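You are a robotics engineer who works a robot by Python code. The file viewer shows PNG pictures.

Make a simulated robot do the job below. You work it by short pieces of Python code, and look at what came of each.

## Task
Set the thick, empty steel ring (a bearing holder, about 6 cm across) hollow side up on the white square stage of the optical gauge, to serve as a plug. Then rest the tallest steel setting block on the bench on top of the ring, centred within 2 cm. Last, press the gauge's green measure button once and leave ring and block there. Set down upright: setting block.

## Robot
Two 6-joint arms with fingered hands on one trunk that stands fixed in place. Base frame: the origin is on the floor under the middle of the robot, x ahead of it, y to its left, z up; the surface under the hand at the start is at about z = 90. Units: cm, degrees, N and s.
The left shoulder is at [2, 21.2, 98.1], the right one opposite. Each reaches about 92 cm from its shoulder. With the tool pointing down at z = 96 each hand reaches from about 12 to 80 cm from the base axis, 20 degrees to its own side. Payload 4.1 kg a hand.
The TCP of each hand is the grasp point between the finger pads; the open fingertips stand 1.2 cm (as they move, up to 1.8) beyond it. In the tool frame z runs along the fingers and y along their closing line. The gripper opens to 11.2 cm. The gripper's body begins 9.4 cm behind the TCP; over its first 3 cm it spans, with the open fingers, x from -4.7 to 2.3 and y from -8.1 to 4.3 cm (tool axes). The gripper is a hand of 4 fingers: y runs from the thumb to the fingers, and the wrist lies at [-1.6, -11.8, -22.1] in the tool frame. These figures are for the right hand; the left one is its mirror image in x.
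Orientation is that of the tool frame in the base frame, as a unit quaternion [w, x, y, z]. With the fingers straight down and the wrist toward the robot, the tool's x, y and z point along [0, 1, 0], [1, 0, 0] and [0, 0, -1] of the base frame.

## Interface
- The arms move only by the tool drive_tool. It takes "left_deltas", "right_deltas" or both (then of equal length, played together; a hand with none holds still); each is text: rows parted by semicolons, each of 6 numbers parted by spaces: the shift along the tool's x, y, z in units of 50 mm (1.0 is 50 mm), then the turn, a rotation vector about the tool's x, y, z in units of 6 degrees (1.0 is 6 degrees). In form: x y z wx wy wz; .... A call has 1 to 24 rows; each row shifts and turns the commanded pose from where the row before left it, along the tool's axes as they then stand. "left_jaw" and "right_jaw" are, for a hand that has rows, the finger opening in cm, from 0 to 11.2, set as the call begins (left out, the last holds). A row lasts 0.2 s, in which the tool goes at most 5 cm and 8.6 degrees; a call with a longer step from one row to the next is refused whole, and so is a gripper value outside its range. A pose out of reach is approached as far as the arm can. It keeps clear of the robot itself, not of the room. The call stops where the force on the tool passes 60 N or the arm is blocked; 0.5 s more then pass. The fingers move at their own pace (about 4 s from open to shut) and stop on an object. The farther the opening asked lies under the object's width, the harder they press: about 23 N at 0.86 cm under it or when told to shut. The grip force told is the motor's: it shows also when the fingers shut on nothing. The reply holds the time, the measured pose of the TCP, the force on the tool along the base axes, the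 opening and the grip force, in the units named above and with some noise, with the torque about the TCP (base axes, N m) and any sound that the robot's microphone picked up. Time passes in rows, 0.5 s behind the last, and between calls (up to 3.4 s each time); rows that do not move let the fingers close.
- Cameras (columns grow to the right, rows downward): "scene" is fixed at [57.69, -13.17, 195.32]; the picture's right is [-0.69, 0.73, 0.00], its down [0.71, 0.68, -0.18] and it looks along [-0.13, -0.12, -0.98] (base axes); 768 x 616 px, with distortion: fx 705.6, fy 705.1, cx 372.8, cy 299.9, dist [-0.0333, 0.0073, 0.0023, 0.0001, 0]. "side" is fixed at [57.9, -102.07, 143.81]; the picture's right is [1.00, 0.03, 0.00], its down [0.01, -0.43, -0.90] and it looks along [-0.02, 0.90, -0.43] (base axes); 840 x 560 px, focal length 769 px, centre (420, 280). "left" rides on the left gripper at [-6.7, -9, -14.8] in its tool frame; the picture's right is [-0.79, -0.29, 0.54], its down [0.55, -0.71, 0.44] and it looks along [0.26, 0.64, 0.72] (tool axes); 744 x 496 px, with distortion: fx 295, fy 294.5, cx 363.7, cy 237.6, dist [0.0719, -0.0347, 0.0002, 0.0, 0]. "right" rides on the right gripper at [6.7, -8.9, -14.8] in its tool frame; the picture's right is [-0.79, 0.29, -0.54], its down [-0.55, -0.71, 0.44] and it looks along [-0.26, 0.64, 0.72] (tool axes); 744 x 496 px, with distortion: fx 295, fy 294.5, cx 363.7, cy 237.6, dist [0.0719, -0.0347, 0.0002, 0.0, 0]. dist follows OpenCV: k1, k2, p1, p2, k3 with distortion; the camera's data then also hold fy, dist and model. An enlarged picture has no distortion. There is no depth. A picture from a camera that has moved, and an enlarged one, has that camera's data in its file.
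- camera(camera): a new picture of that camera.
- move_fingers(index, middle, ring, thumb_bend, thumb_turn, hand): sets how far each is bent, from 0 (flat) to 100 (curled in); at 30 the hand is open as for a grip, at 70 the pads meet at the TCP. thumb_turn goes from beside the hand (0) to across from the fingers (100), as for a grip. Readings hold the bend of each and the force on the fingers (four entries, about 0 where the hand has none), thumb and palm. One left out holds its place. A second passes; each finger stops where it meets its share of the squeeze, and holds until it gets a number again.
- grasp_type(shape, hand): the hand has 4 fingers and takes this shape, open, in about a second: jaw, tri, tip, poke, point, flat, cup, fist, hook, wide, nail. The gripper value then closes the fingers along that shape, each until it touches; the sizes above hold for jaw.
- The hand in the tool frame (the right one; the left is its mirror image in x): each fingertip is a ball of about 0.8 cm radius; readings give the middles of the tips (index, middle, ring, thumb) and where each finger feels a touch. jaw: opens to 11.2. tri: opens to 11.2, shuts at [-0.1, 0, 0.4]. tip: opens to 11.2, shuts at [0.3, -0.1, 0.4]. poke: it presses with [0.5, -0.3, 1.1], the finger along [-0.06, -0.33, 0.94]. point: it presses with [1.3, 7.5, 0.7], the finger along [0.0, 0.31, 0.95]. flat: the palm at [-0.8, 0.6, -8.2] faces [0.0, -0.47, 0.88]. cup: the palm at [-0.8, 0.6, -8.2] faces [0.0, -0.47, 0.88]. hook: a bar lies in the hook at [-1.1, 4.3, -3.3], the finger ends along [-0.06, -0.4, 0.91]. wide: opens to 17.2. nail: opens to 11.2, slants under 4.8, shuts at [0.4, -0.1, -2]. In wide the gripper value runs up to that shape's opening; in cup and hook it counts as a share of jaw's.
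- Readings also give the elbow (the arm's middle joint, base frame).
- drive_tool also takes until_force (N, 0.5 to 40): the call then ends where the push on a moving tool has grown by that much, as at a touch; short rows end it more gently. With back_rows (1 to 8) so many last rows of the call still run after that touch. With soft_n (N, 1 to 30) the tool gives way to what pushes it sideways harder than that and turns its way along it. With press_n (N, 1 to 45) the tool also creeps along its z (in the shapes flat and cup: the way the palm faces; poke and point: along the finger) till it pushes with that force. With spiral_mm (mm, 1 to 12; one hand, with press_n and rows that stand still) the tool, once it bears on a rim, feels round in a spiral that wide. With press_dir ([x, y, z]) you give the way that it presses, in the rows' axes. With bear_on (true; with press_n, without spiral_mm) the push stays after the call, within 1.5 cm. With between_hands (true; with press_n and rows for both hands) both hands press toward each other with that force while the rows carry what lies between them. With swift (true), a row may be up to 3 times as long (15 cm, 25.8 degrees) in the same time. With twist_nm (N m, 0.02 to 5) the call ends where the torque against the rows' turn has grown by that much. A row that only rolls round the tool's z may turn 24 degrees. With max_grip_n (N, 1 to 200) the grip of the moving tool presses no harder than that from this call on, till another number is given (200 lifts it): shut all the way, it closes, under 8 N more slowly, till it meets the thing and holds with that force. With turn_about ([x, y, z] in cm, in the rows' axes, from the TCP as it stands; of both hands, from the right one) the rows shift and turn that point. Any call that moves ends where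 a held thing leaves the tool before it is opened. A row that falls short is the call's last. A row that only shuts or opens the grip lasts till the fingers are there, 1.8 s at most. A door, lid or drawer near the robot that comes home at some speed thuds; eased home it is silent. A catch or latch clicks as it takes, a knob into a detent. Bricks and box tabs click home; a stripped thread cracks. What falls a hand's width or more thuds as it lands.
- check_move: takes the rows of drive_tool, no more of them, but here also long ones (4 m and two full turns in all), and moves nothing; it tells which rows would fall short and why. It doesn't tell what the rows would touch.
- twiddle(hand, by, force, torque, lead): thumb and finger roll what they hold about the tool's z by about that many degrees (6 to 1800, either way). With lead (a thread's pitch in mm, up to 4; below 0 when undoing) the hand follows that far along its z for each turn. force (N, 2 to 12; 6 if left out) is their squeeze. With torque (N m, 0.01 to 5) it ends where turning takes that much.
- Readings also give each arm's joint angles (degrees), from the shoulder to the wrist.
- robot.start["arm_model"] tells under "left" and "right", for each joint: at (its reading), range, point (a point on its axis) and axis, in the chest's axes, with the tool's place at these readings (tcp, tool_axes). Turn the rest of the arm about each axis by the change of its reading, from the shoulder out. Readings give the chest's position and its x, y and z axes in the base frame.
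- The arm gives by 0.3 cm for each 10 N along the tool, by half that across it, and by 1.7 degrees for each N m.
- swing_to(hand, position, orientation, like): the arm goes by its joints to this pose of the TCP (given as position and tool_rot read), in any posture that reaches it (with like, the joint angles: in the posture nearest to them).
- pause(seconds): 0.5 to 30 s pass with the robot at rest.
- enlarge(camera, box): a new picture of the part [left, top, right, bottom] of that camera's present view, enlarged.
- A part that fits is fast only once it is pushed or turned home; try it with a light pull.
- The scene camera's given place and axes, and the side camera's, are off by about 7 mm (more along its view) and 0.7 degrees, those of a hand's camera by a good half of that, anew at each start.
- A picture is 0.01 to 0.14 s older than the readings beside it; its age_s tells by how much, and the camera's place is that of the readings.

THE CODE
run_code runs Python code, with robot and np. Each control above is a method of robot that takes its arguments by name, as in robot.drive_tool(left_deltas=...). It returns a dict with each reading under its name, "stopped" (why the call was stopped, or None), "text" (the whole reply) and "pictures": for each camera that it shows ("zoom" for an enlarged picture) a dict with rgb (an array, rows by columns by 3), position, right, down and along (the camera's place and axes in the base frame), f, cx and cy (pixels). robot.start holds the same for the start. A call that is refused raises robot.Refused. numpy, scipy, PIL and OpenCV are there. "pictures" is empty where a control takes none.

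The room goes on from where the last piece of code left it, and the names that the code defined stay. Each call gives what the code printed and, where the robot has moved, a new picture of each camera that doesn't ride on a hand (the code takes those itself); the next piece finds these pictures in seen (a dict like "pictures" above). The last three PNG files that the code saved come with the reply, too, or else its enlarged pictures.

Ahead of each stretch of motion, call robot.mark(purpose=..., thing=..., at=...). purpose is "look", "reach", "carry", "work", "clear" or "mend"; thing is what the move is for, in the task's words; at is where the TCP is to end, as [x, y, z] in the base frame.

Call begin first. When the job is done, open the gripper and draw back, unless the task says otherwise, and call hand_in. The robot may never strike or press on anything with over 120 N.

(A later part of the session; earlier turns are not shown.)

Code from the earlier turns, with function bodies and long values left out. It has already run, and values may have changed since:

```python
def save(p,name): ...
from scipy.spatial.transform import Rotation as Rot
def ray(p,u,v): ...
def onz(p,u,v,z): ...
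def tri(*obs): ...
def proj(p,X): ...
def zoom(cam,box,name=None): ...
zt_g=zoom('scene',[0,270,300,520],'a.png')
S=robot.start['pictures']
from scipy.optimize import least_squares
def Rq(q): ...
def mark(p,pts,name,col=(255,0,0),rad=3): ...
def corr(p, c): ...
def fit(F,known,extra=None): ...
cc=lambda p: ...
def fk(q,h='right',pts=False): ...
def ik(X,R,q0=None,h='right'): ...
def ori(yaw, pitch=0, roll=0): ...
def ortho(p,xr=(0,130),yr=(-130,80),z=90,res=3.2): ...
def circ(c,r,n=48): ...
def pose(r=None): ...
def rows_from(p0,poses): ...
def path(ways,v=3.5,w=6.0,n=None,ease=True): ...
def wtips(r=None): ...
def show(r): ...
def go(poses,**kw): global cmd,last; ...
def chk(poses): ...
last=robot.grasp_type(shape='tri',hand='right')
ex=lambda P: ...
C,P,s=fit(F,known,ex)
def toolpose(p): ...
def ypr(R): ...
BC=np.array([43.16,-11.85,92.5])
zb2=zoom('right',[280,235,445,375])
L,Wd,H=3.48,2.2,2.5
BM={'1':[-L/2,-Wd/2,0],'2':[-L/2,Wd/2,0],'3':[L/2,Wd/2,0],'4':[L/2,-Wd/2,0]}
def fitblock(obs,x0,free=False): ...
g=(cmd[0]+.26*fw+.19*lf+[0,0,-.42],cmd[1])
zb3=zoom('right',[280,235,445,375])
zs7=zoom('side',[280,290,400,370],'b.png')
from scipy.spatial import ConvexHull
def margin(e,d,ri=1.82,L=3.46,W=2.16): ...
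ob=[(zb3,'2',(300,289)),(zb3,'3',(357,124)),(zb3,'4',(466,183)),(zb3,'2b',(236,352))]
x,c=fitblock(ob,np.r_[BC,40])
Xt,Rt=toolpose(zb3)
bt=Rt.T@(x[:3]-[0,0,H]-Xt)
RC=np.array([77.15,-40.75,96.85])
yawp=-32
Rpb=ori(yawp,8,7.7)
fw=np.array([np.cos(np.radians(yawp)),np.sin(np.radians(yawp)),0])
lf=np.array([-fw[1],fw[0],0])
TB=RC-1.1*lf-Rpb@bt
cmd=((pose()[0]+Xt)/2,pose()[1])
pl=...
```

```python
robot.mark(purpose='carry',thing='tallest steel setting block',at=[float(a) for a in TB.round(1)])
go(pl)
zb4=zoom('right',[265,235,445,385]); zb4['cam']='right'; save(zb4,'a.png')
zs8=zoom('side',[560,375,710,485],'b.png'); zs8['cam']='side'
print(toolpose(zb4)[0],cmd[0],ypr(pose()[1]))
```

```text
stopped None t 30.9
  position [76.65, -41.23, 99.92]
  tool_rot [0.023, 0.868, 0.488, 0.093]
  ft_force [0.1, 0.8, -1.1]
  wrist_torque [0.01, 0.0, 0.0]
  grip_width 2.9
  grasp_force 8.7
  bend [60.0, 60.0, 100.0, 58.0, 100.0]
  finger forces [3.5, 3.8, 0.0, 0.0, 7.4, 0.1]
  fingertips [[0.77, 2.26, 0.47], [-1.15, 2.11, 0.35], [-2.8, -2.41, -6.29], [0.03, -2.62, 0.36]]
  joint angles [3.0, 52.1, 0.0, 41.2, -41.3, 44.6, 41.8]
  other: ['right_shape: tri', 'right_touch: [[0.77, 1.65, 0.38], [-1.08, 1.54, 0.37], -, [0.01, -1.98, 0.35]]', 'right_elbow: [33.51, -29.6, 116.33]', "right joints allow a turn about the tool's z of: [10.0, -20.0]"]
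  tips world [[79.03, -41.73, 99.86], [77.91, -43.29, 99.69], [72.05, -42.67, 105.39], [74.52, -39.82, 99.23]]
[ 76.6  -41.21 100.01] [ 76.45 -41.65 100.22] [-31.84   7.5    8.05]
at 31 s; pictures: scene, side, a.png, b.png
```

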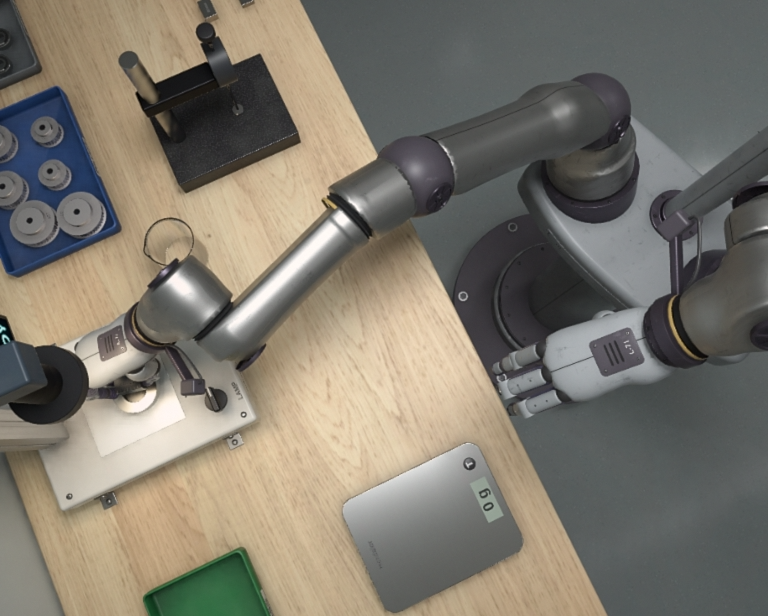

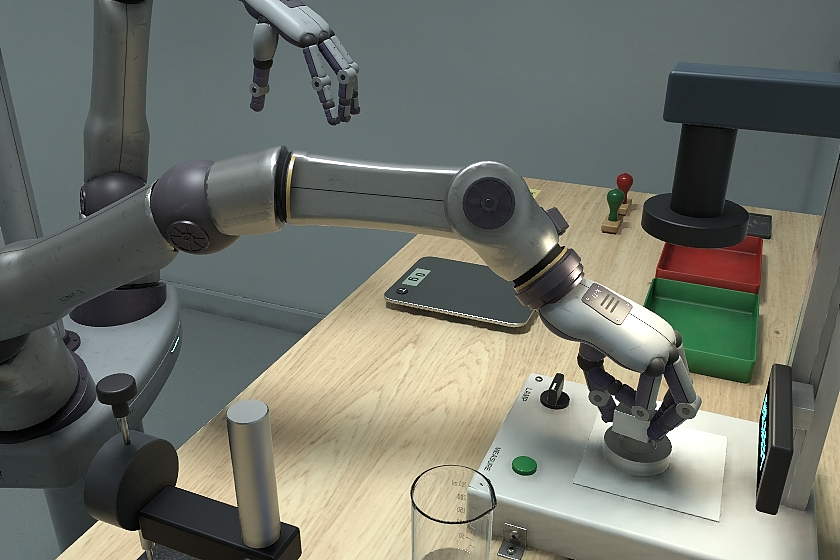

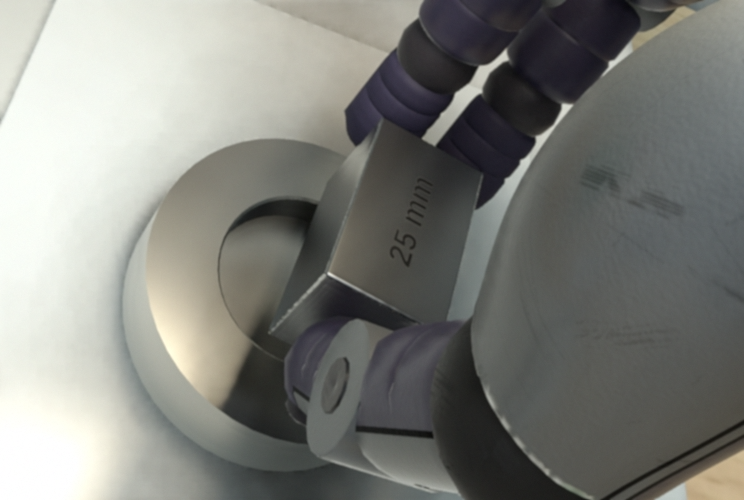

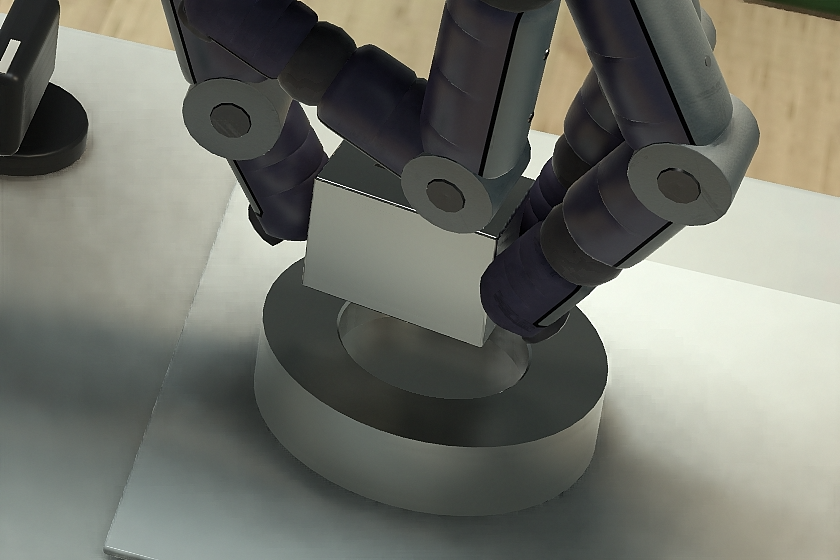

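```python
def fitring(p,outer,inner,x0,ro=3.15,ri=1.79,z=None):
    def res(x):
        zz=x[2]
        o=[np.linalg.norm(onz(cc(p),a,b,zz)[:2]-x[:2])-ro for a,b in outer]+[np.linalg.norm(onz(cc(p),a,b,zz)[:2]-x[:2])-ri for a,b in inner]
        return np.r_[o,(x[2]-z)*10 if z else 0]
    s=least_squares(res,x0); return s.x,np.abs(s.fun).max().round(2)
obh=[(zb4,'2',(327,273)),(zb4,'3',(382,119)),(zb4,'4',(483,174)),(zb4,'2b',(268,333))]
xh,c=fitblock(obh,np.r_[76.6,-41.2,100.5,-32]); print('block hand',xh,c,fitblock(obh,xh[:4],True))
obs=[(zs8,'1',(316,178)),(zs8,'4',(498,238)),(zs8,'1b',(303,286)),(zs8,'4b',(482,347))]
xs_,c=fitblock(obs,np.r_[76.6,-41.2,100.5,-32]); print('block side',xs_,c)
xb,c=fitblock(obs+obh,np.r_[76.6,-41.2,100.5,-32],True); print('both',xb,c)
oh=[(146,270),(156,213),(200,160),(270,138),(320,146),(160,335),(200,392),(250,429),(300,442)]; ih=[(218,265),(228,228),(260,203),(295,197),(230,312),(260,346)]
os_=[(263,315),(285,271),(300,385),(380,432),(470,447),(560,428),(608,370),(590,322)]; is_=[(336,328),(370,378),(450,399),(510,387),(530,360)]
for z in (None,96.7,96.85,96.95):
    rh=fitring(zb4,oh,ih,RC,z=z); rs=fitring(zs8,os_,is_,RC,z=z); print(z,rh,rs)
    d=xh[:3]-rh[0]; print('   hand: e %.2f d %.2f gap %.2f'%(d@fw,d@lf,d[2]-H))
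for gap in (1.0,1.15,1.3):
    z=96.85; a,b=onz(cc(zs8),303,286,z+gap),onz(cc(zs8),482,347,z+gap); d=(a+b)/2+1.1*lf-fitring(zs8,os_,is_,RC,z=z)[0]; print('side gap',gap,'e %.2f d %.2f'%(d@fw,d@lf),np.linalg.norm(a-b))
```

```text
block hand [ 76.58 -41.23 100.49 -31.95  -0.     0.  ] 0.7370392469576129 (array([ 76.57, -41.23, 100.49, -31.84,  -0.08,   0.32]), np.float64(0.5837653440501926))
block side [ 76.87 -40.18 100.06 -30.5   -0.     0.  ] 0.7741651965159322
both [ 76.54 -41.11 100.71 -30.67  -0.51   0.75] 46.18873266593605
None (array([ 77.08, -40.78,  97.07]), np.float64(0.04)) (array([ 77.07, -41.4 ,  97.25]), np.float64(0.07))
   hand: e -0.18 d -0.65 gap 0.92
96.7 (array([ 77.25, -40.91,  96.7 ]), np.float64(0.08)) (array([ 77.28, -40.71,  96.7 ]), np.float64(0.07))
   hand: e -0.40 d -0.63 gap 1.29
96.85 (array([ 77.18, -40.85,  96.85]), np.float64(0.05)) (array([ 77.22, -40.9 ,  96.85]), np.float64(0.07))
   hand: e -0.31 d -0.64 gap 1.14
96.95 (array([ 77.13, -40.82,  96.95]), np.float64(0.04)) (array([ 77.19, -41.02,  96.95]), np.float64(0.07))
   hand: e -0.25 d -0.64 gap 1.04
side gap 1.0 e -0.54 d 0.04 3.4568593439083135
side gap 1.15 e -0.48 d -0.16 3.4455351621360633
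side gap 1.3 e -0.43 d -0.36 3.4342109803638055
at 31 s; pictures: none, as the robot has not moved
```

```python
X1=cmd[0]+.42*fw-.55*lf; R1=ori(yawp,8.3,7.4)
go([(cmd[0]+.7*(X1-cmd[0])+[0,0,-.3],R1),(X1+[0,0,-.7],R1)]+[(X1+[0,0,-z],R1) for z in (1.0,1.2,1.4,1.6,1.8,2.0)],until_force=3.0)
zb5=zoom('right',[265,235,445,385]); zb5['cam']='right'; save(zb5,'a.png')
zs9=zoom('side',[560,375,710,485],'b.png'); zs9['cam']='side'
print(toolpose(zb5)[0],ypr(pose()[1]))
```

```text
stopped stopped in row 7 (right hand): the force on the tool changed by as much as was asked; the commanded pose now lies on the row's line, as far along as the tool got t 32.9
  position [76.83, -42.14, 98.66]
  tool_rot [0.029, 0.867, 0.489, 0.09]
  ft_force [-0.9, 0.2, 0.5]
  wrist_torque [-0.01, 0.0, -0.02]
  grip_width 2.92
  grasp_force 9.5
  bend [60.0, 60.0, 100.0, 58.0, 100.0]
  finger forces [3.9, 3.9, 0.0, 0.0, 7.5, 0.0]
  fingertips [[0.77, 2.26, 0.47], [-1.15, 2.11, 0.35], [-2.8, -2.41, -6.29], [0.03, -2.62, 0.36]]
  joint angles [4.2, 52.0, 0.0, 43.9, -43.3, 41.9, 43.4]
  other: ['right_shape: tri', 'right_touch: [[0.85, 1.68, 0.41], [-1.08, 1.63, 0.34], -, [0.07, -1.88, 0.42]]', 'right_elbow: [33.6, -30.13, 116.08]', "right joints allow a turn about the tool's z of: [20.0, -20.0]", "stopped in row 7 (right hand): the force on the tool changed by as much as was asked; the commanded pose now lies on the row's line, as far along as the tool got"]
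  tips world [[79.21, -42.64, 98.61], [78.09, -44.21, 98.46], [72.22, -43.51, 104.15], [74.7, -40.74, 97.95]]
[ 76.62 -41.94  98.65] [-31.67   7.95   7.41]
at 33 s; pictures: scene, side, a.png, b.png
```

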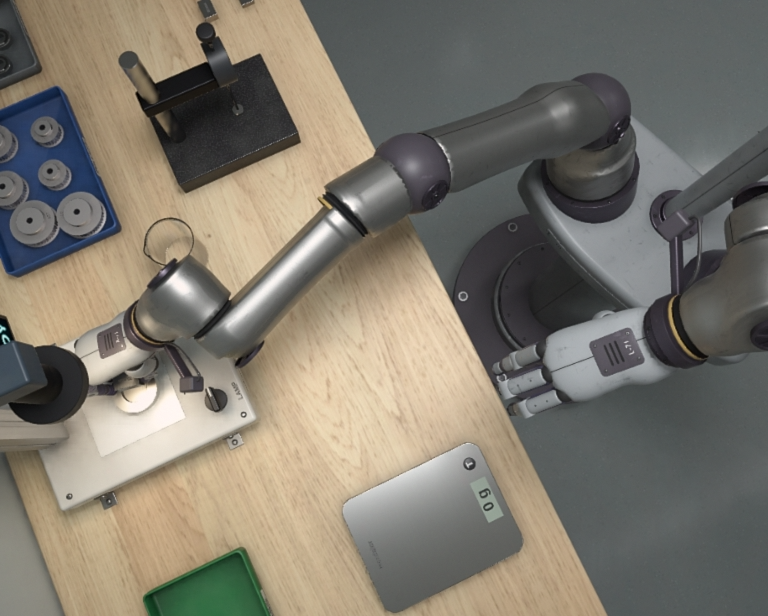

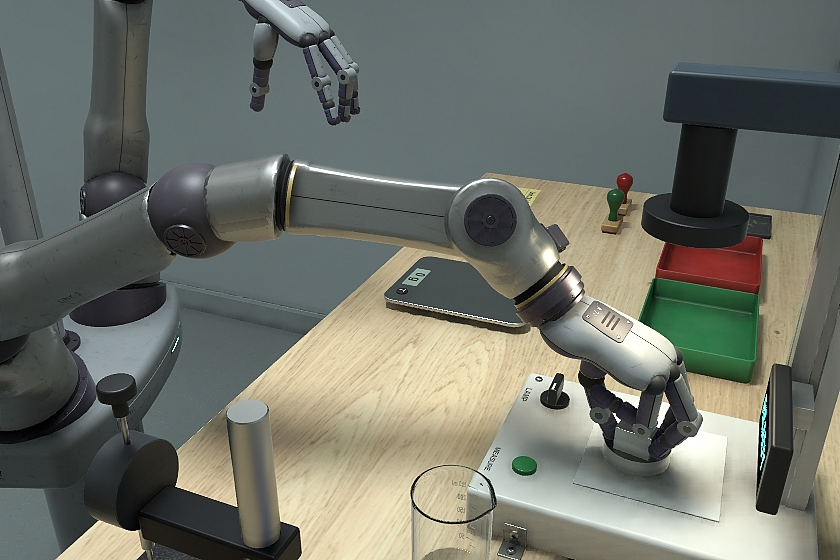

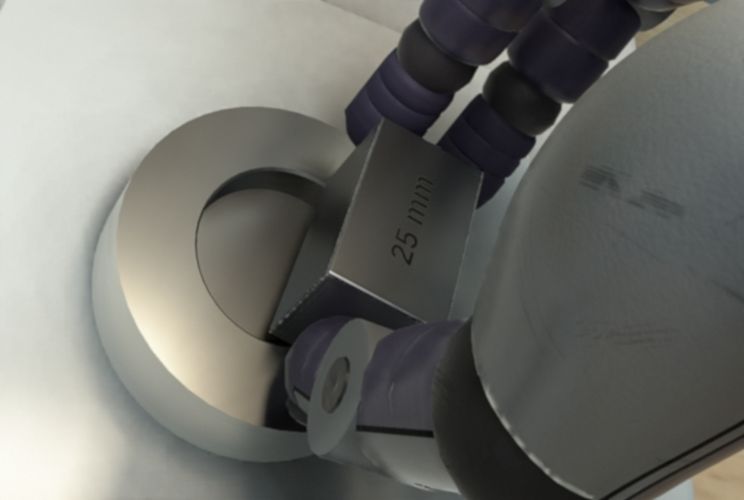

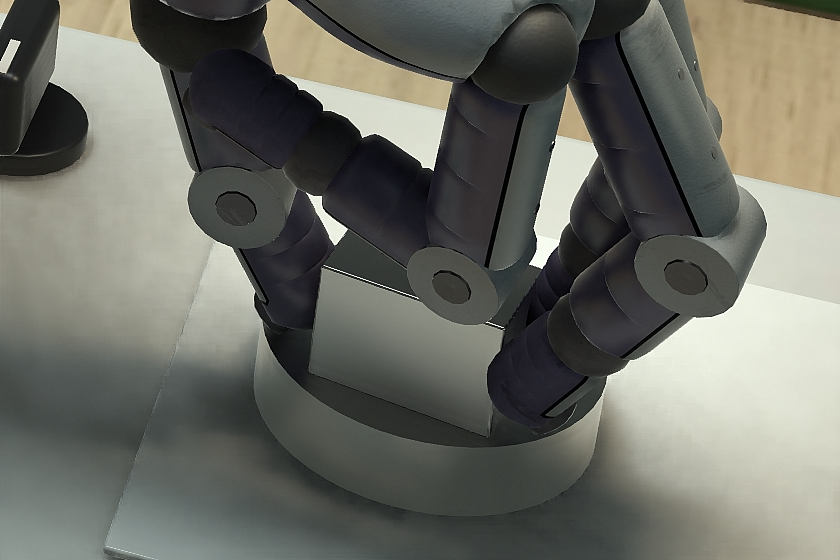

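```python
z=96.8; rs=fitring(zs9,os_,is_,RC,z=z)[0]
a,b=onz(cc(zs9),309,372,z),onz(cc(zs9),489,437,z); d=(a+b)/2+1.1*lf-rs; print('side e %.2f d %.2f'%(d@fw,d@lf),np.linalg.norm(a-b))
xh,c=fitblock([(zb5,'2',(328,272)),(zb5,'3',(383,118)),(zb5,'4',(484,173)),(zb5,'2b',(269,332))],np.r_[76.6,-42,99.3,-32])
rh=fitring(zb5,[(117,240),(130,180),(180,126),(250,106),(320,120),(132,310),(180,375),(240,416),(300,431)],[(195,240),(206,200),(240,172),(275,166),(210,295),(250,334)],RC,z=xh[2]-H)
d=xh[:3]-rh[0]; print(xh,rh,'hand e %.2f d %.2f'%(d@fw,d@lf), margin(abs(d@fw),abs(d@lf)))
```

```text
side e 0.14 d -1.12 3.4576276720804198
[ 76.59 -41.95  99.17 -31.92  -0.    -0.  ] (array([ 77.2 , -40.74,  96.67]), np.float64(0.09)) hand e 0.12 d -1.35 0.7797442546228999
at 33 s; pictures: none, as the robot has not moved
```

```python
X0=cmd[0].copy(); BT=P['button']
above=(np.array([BT[0]+.1,BT[1]-.6,101.5]),ori(-28,8,5))
robot.mark(purpose='clear',thing='tallest steel setting block',at=[float(a) for a in above[0].round(1)])
pl=[cmd]*4+path([cmd,(X0+[0,0,2.2],ori(yawp,9,7.4)),(X0+[-.6,0,4.3],ori(yawp,11,7.4)),(X0+[-4.5,-.4,4.9],ori(-30,10,6.5)),(X0+[-9,-1,4.3],ori(-28,8,5)),above],v=1.8)
print(robot.check_move(right_deltas=rows_from(cmd,pl))['text'])
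go(pl,right_jaw=5.2)
zs10=zoom('side',[480,360,720,520],'a.png'); zs10['cam']='side'
p=robot.camera(camera='right')['pictures']['right']; save(p,'b.png')
```

```text
every row is in reach
right fingertips at the last pose, as now bent (base frame): [[68.6, -43.6, 101.4], [67.6, -45.3, 101.3], [61.8, -44.8, 107.1], [64.0, -42.1, 100.8]]
stopped None t 37.3
  position [66.19, -43.39, 101.56]
  tool_rot [0.037, 0.854, 0.514, 0.076]
  ft_force [-0.3, 0.3, -0.8]
  wrist_torque [-0.03, 0.0, 0.03]
  grip_width 5.1
  grasp_force 0.1
  bend [51.0, 51.0, 94.0, 52.0, 100.0]
  finger forces [0.0, 0.1, 0.1, 0.1, 0.0, 0.1]
  fingertips [[0.96, 3.47, 0.49], [-1.1, 3.42, 0.44], [-2.61, -2.08, -4.52], [-0.02, -3.49, 0.3]]
  joint angles [6.9, 28.0, 0.0, 85.5, -60.6, 28.3, 60.2]
  other: ['right_shape: tri', 'right_elbow: [22.8, -34.29, 126.48]', "right joints allow a turn about the tool's z of: [70.0, -10.0]"]
  tips world [[69.74, -44.16, 101.66], [68.74, -45.96, 101.51], [62.42, -44.79, 105.48], [63.19, -41.77, 100.77]]
at 37 s; pictures: scene, side, a.png, b.png
```

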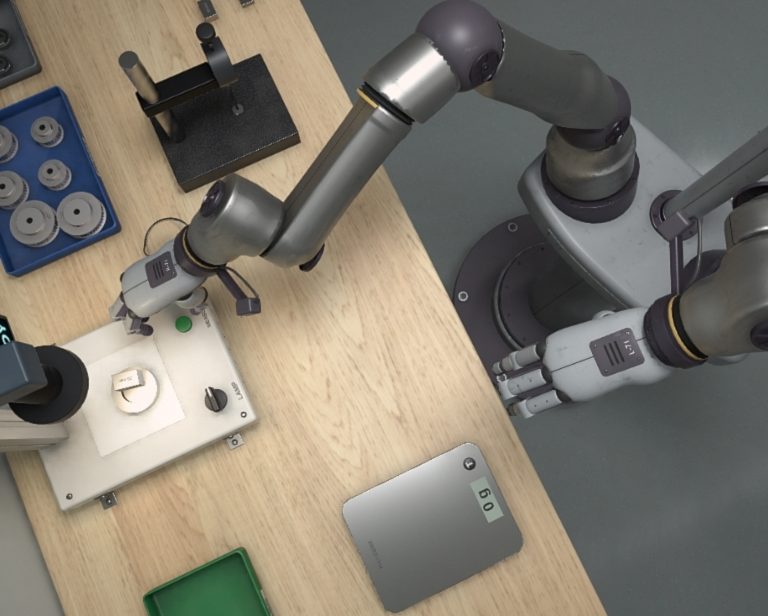

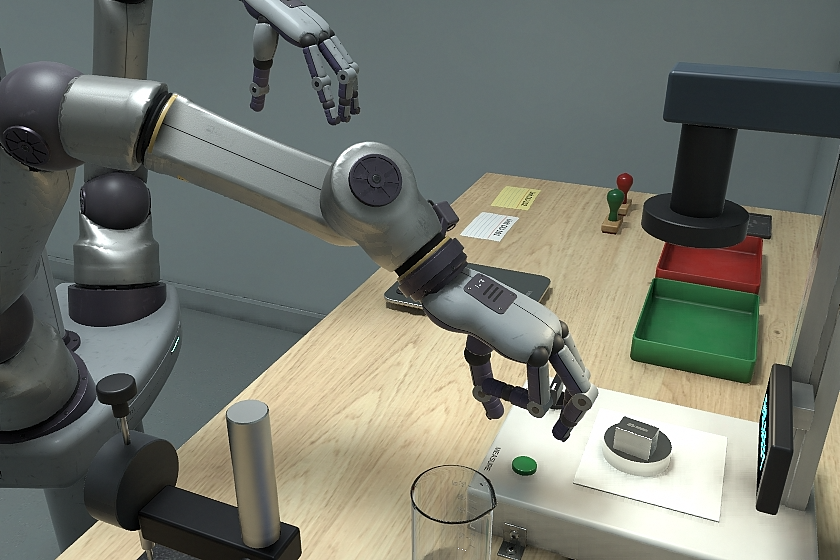

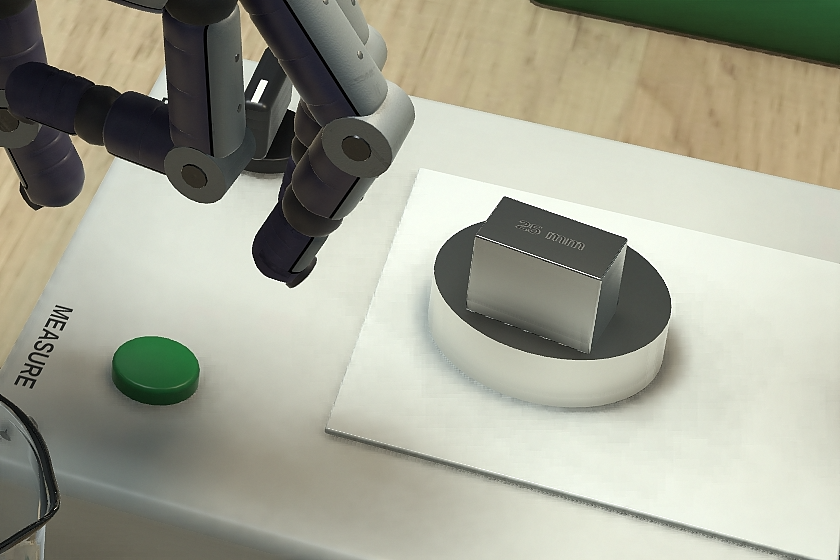

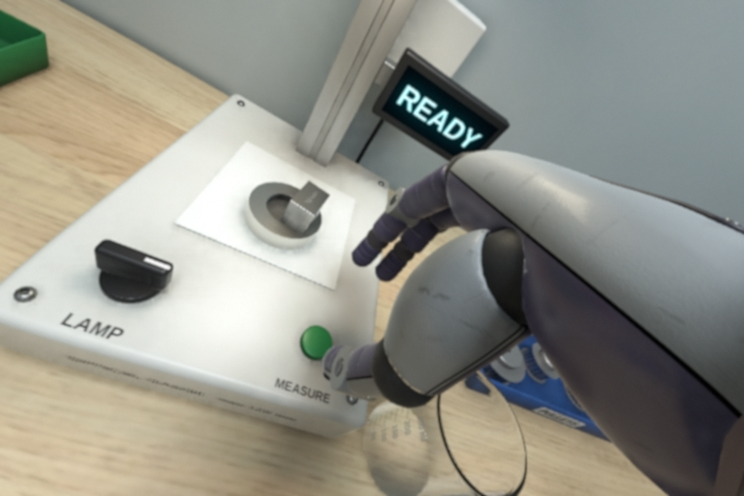

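```python
p['cam']='right'
print('button hand',onz(cc(p),316.5,341.5,95.45),'tri',tri((cc(p),316.5,341.5),(cc(zs10),156,364),(cc(zt_g),469,132)))
print('beaker rim',tri((cc(S['scene']),169.5,241),(cc(S['side']),453.5,494)))
zt11=zoom('scene',[80,335,200,435],'a.png'); zt11['cam']='scene'
robot.mark(purpose='reach',thing='green measure button',at=[66.2,-43.2,96.6])
last=robot.grasp_type(shape='poke',hand='right'); show(last)
zs11=zoom('side',[430,330,700,510],'b.png'); zs11['cam']='side'
p2=robot.camera(camera='right')['pictures']['right']; save(p2,'c.png')
```

```text
button hand [ 66.17 -42.75  95.45] tri (array([ 66.21, -42.81,  95.37]), [0.03, 0.02, 0.03])
beaker rim (array([ 59.22, -51.74,  99.33]), [0.08, 0.08])
stopped None t 38.9
  position [66.2, -43.38, 101.57]
  tool_rot [0.037, 0.854, 0.514, 0.076]
  ft_force [0.7, 0.2, -0.2]
  wrist_torque [-0.03, 0.01, -0.01]
  grip_width 0.0
  grasp_force 0.1
  bend [71.0, 89.0, 89.0, 100.0, 94.0]
  finger forces [0.1, 0.1, 0.0, 0.1, 0.1, 0.0]
  fingertips [[0.64, 0.23, 0.44], [-1.07, -1.36, -3.09], [-2.75, -1.77, -3.65], [1.21, 0.01, -4.2]]
  joint angles [6.9, 28.1, 0.0, 85.4, -60.4, 28.3, 60.0]
  other: ['right_shape: poke', 'right_elbow: [22.8, -34.29, 126.48]']
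  tips world [[66.77, -42.92, 101.23], [64.0, -43.73, 104.33], [62.78, -45.03, 104.67], [66.06, -42.38, 105.82]]
at 39 s; pictures: scene, side, a.png, b.png, c.png
```

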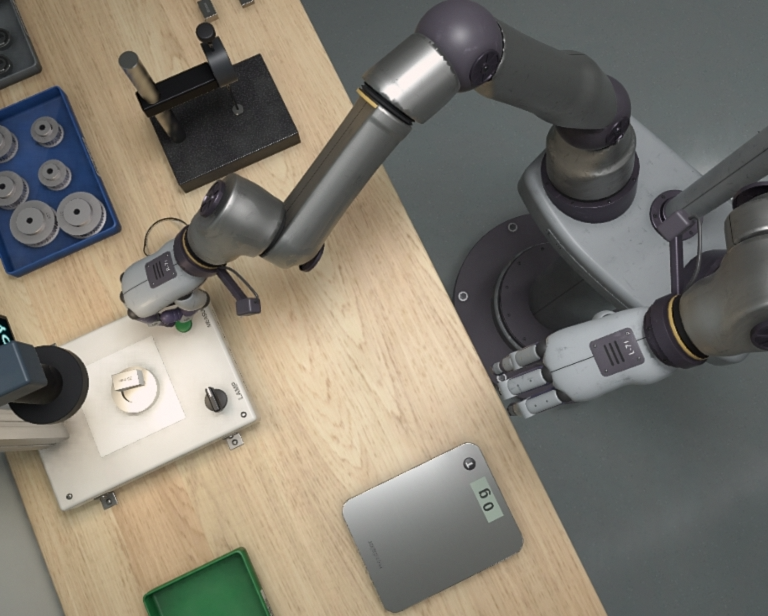

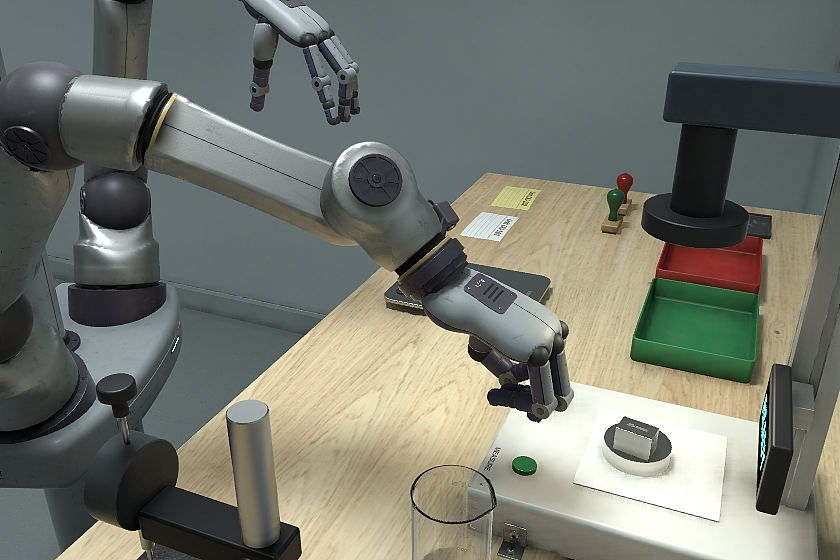

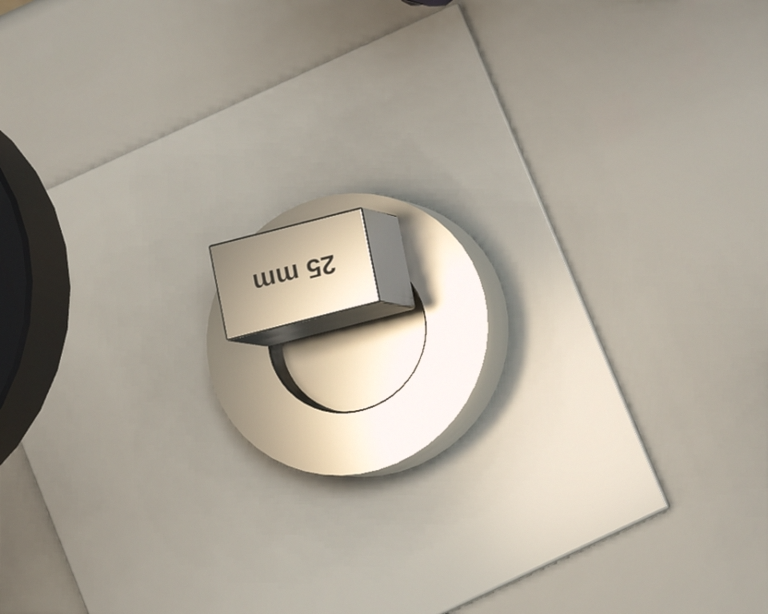

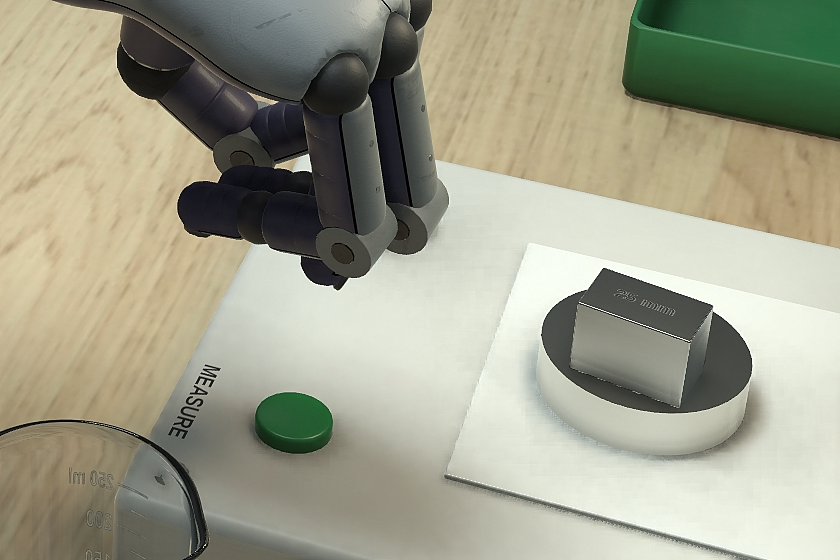

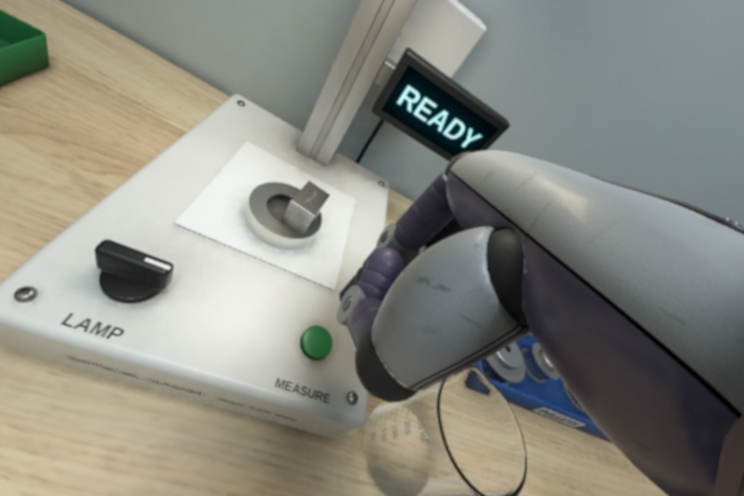

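```python
off=onz(cc(zt11),294.5,274.5,99.3)-onz(cc(zt11),348,334,96.8); print('block offset',off,np.linalg.norm(off[:2]))
assert np.linalg.norm(off[:2])<1.6
robot.mark(purpose='work',thing='green measure button',at=[65.5,-43.2,96.5])
X0,R1=cmd; Xb=X0+[-.7,.2,0]
pl=[(X0+[-.45,.13,-2.0],R1),(Xb+[0,0,-3.5],R1),(Xb+[0,0,-4.25],R1)]+[(Xb+[0,0,-4.25-.15*i],R1) for i in range(1,11)]
pl+=[(pl[-1][0]+[0,0,1.0],R1),(pl[-1][0]+[0,0,3.0],R1)]
go(pl,until_force=8,back_rows=2)
cmd=pose()
p3=robot.camera(camera='right')['pictures']['right']; save(p3,'a.png')
zoom('side',[430,330,700,510],'b.png')
```

```text
block offset [-0.55 -1.14  2.5 ] 1.2631031151383803
stopped None t 44.3
  position [65.45, -43.12, 98.76]
  tool_rot [0.037, 0.851, 0.518, 0.077]
  ft_force [0.1, 0.8, 0.4]
  wrist_torque [0.0, -0.02, -0.01]
  grip_width 0.0
  grasp_force 0.1
  bend [71.0, 91.0, 94.0, 100.0, 100.0]
  finger forces [0.0, 0.0, 0.0, 0.0, 0.1, 0.1]
  fingertips [[0.58, 0.02, 0.33], [-1.03, -1.57, -3.47], [-2.68, -2.08, -4.55], [0.67, -0.26, -4.53]]
  joint angles [9.3, 27.8, 0.0, 91.8, -70.7, 23.6, 70.0]
  other: ['right_shape: poke', 'right_elbow: [22.07, -35.19, 126.45]', "right joints allow a turn about the tool's z of: [80.0, -10.0]", 'heard: click']
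  tips world [[65.79, -42.61, 98.49], [63.02, -43.37, 101.86], [61.65, -44.62, 102.7], [64.76, -42.48, 103.25]]
at 44 s; pictures: scene, side, a.png, b.png
```

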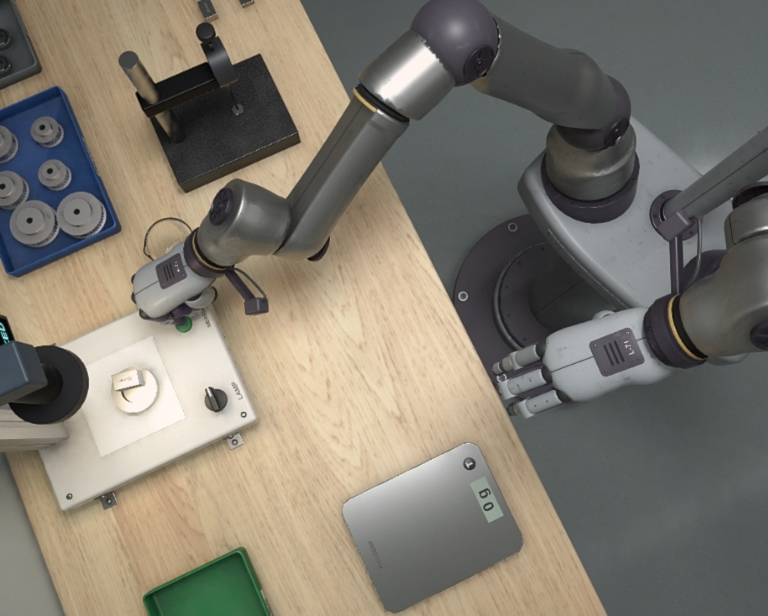

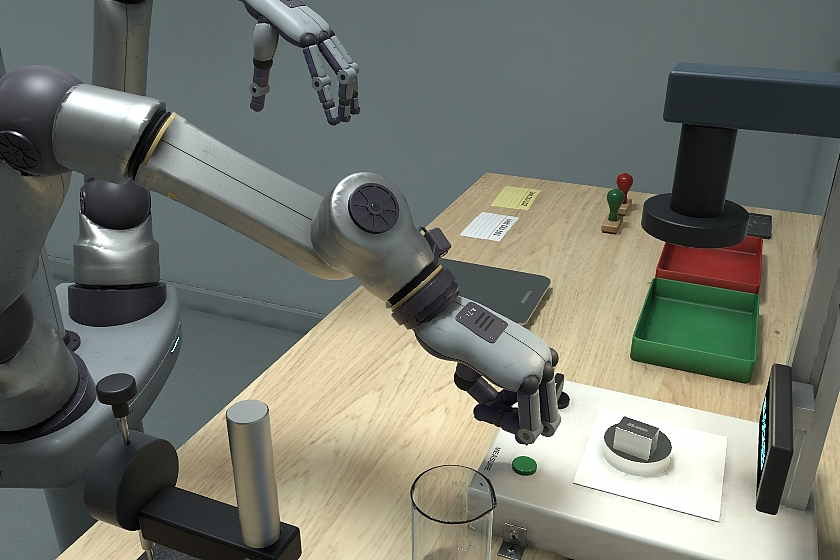

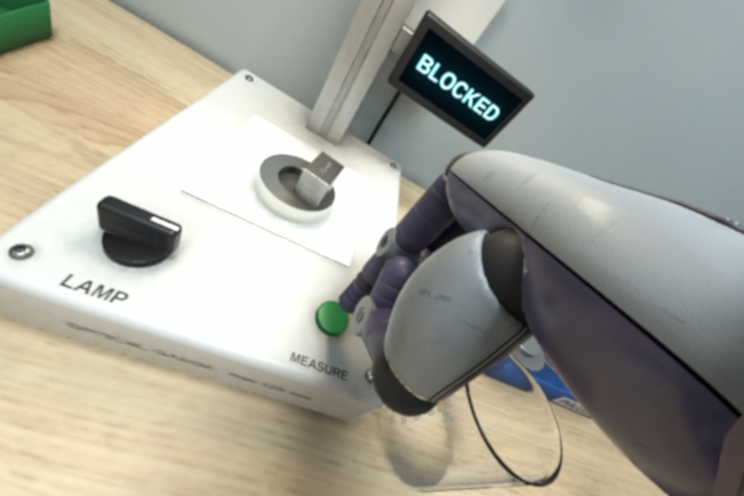

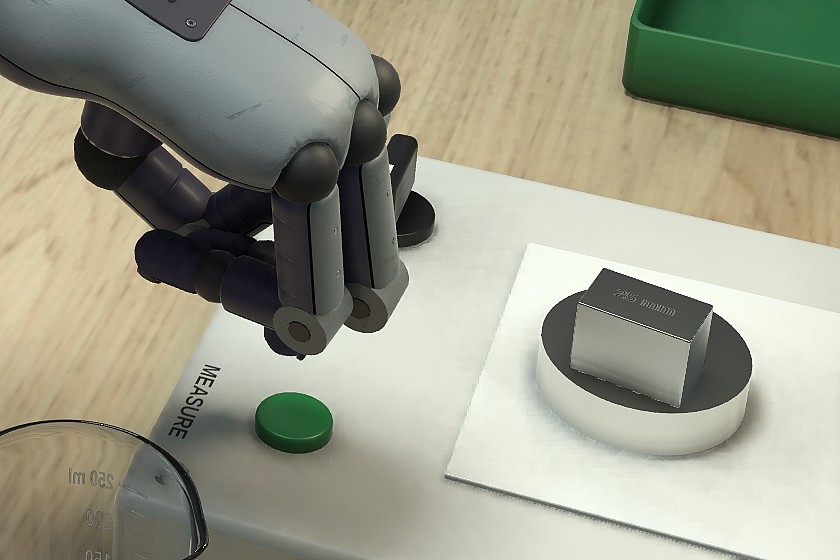

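```python
end=(np.array([52.,-35.,110.]),ori(-27,5,3))
robot.mark(purpose='clear',thing='green measure button',at=[52.,-35.,110.])
go(path([cmd,(cmd[0]+[-2,1.2,4.5],cmd[1]),end],v=3.0))
p4=robot.camera(camera='right')['pictures']['right']; save(p4,'a.png')
zoom('right',[230,30,530,260],'b.png')
zoom('left',[330,0,540,180],'c.png')
```

```text
stopped None t 46.5
  position [52.03, -34.83, 109.87]
  tool_rot [0.024, 0.852, 0.52, 0.045]
  ft_force [0.4, -0.3, 0.1]
  wrist_torque [0.01, 0.06, 0.0]
  grip_width 0.0
  grasp_force 0.0
  bend [71.0, 91.0, 94.0, 100.0, 100.0]
  finger forces [0.1, 0.1, 0.1, 0.1, 0.0, 0.1]
  fingertips [[0.58, 0.02, 0.33], [-1.03, -1.57, -3.47], [-2.68, -2.08, -4.55], [0.67, -0.26, -4.53]]
  joint angles [-8.1, 5.5, 0.0, 107.5, -59.5, 43.2, 65.9]
  other: ['right_shape: poke', 'right_elbow: [9.18, -32.86, 132.74]', "right joints allow a turn about the tool's z of: [100.0, -110.0]"]
  tips world [[52.34, -34.32, 109.57], [49.82, -35.05, 113.13], [48.51, -36.29, 114.07], [51.64, -34.14, 114.39]]
at 47 s; pictures: scene, side, a.png, b.png, c.png
```

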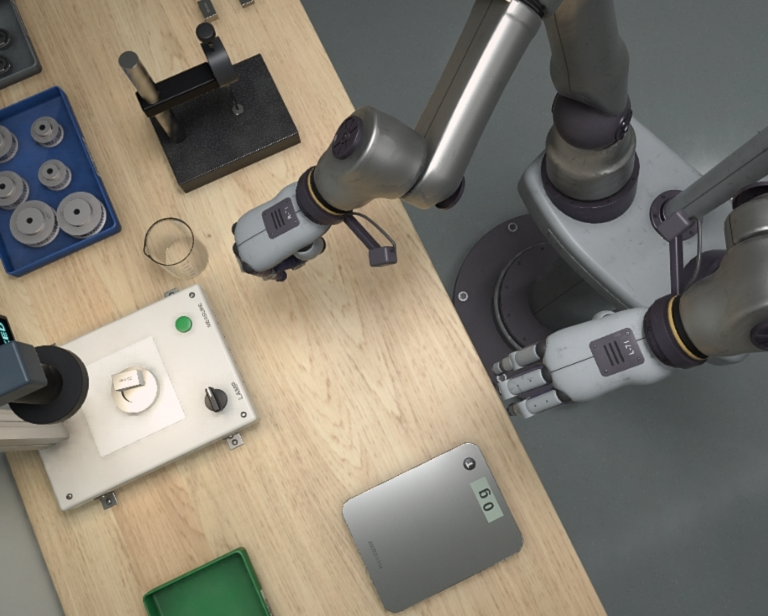

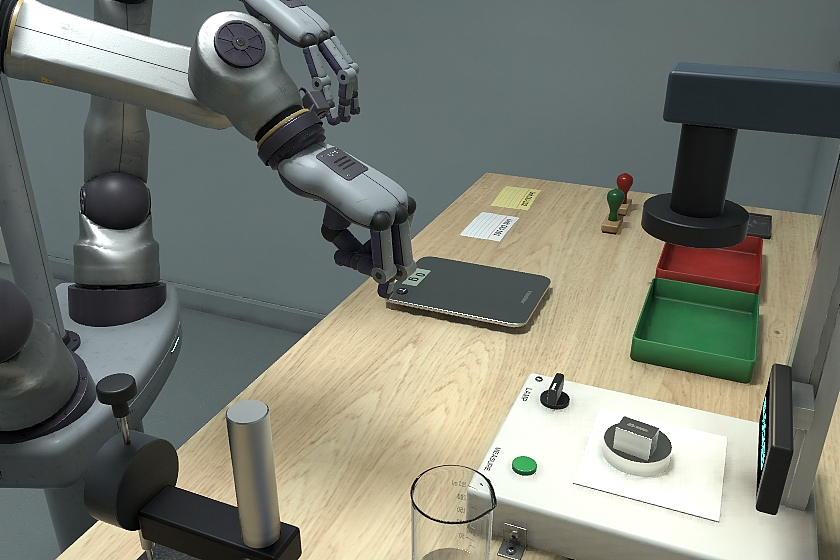

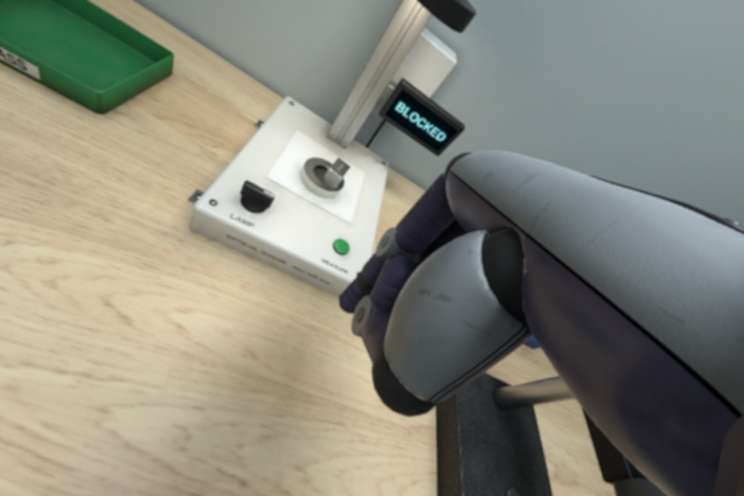

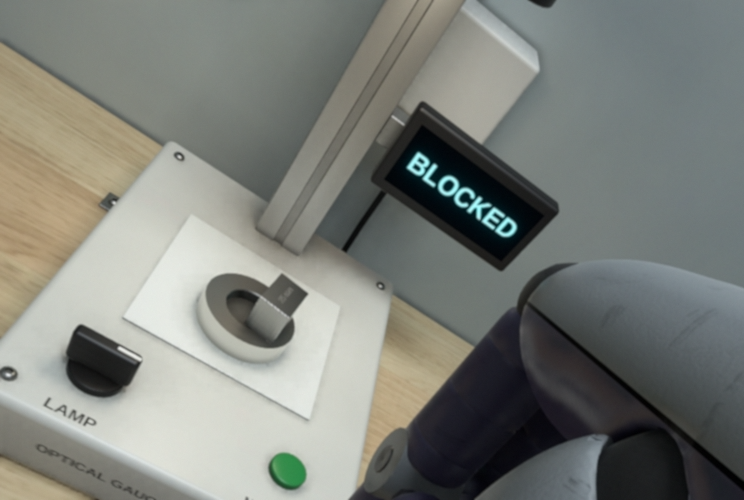

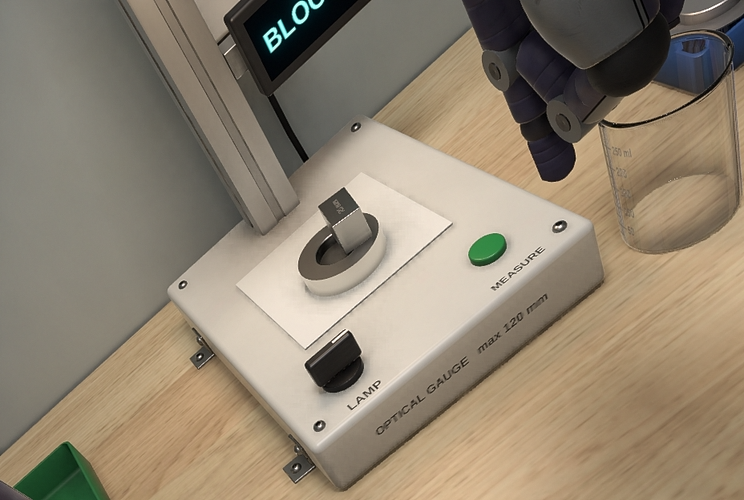

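```python
last=robot.grasp_type(shape='jaw',hand='right'); show(last)
zt12=zoom('scene',[80,335,200,435],'a.png')
zoom('right',[230,30,530,260],'b.png')
zoom('side',[480,360,720,520],'c.png')
```

```text
stopped None t 47.4
  position [52.06, -34.86, 109.87]
  tool_rot [0.024, 0.852, 0.52, 0.045]
  ft_force [0.8, 1.0, 0.9]
  wrist_torque [0.01, -0.02, -0.02]
  grip_width 10.02
  grasp_force 0.1
  bend [32.0, 36.0, 34.0, 35.0, 98.0]
  finger forces [0.0, 0.0, 0.0, 0.0, 0.0, 0.0]
  fingertips [[1.18, 5.97, 0.48], [-1.13, 5.48, 0.55], [-3.44, 5.93, 0.05], [-0.04, -6.02, 0.34]]
  joint angles [-8.0, 5.6, 0.0, 107.2, -59.2, 43.3, 65.6]
  other: ['right_shape: jaw', 'right_elbow: [9.01, -32.42, 133.04]']
  tips world [[57.93, -36.54, 109.98], [56.45, -38.37, 109.75], [55.75, -40.63, 110.16], [46.75, -32.14, 109.0]]
at 48 s; pictures: scene, side, a.png, b.png, c.png
```

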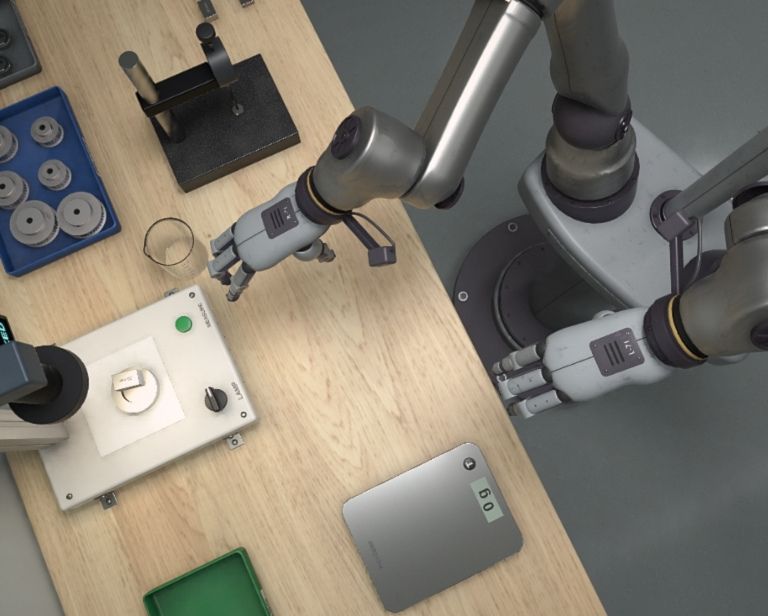

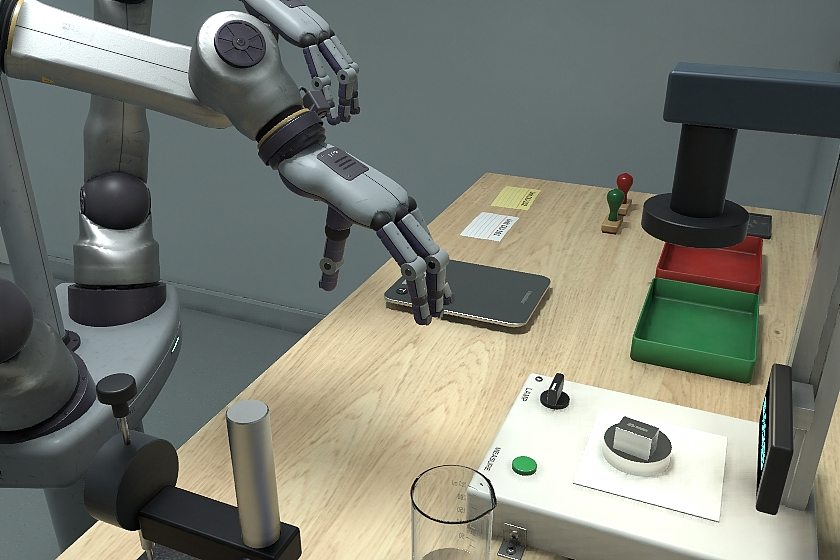

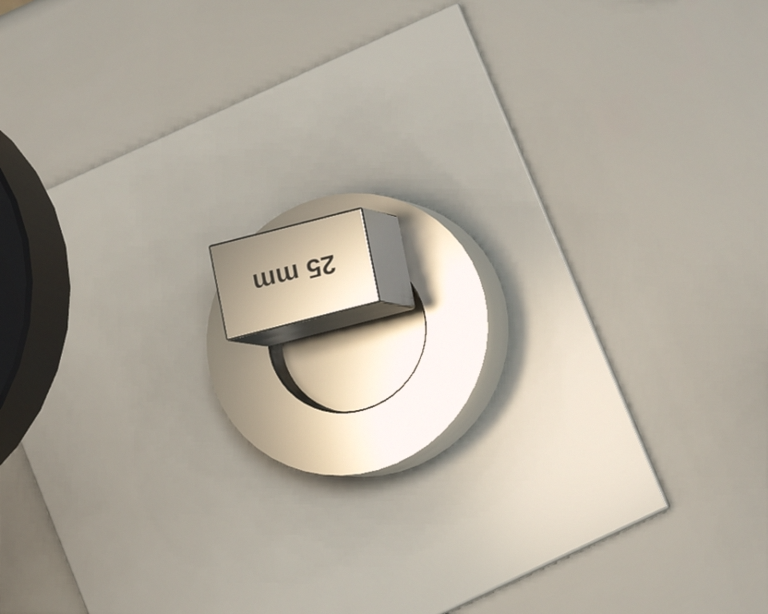

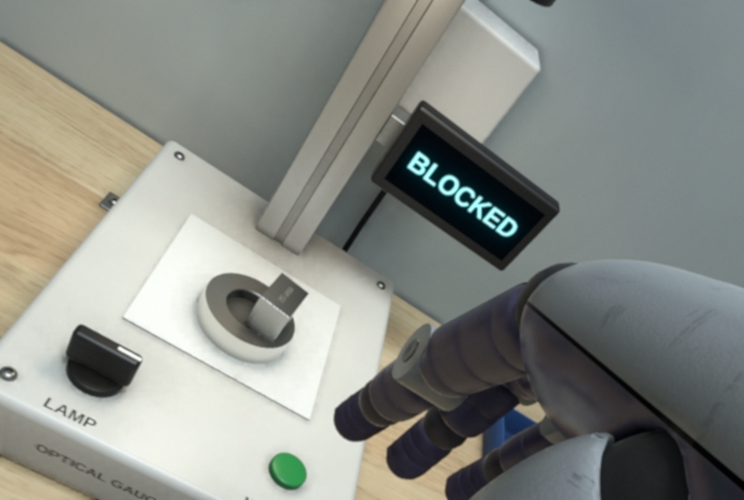

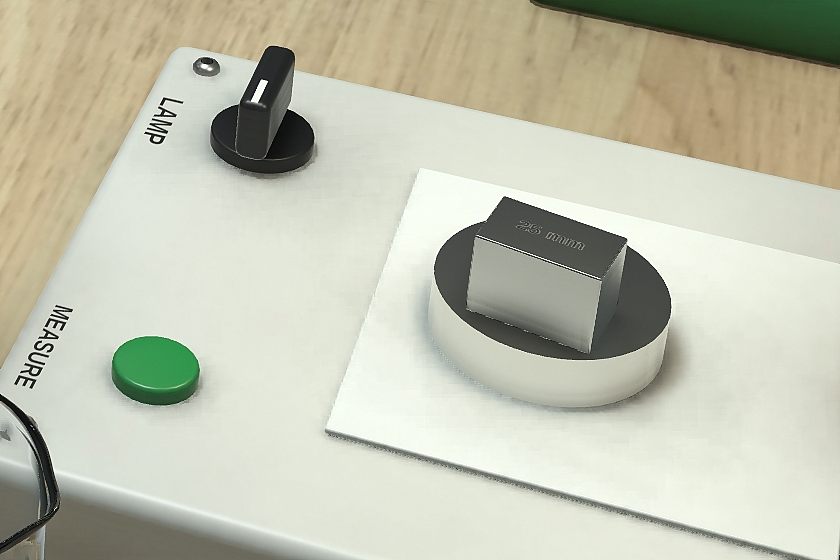

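Request:
hand_in()

```text
Handed in.
```

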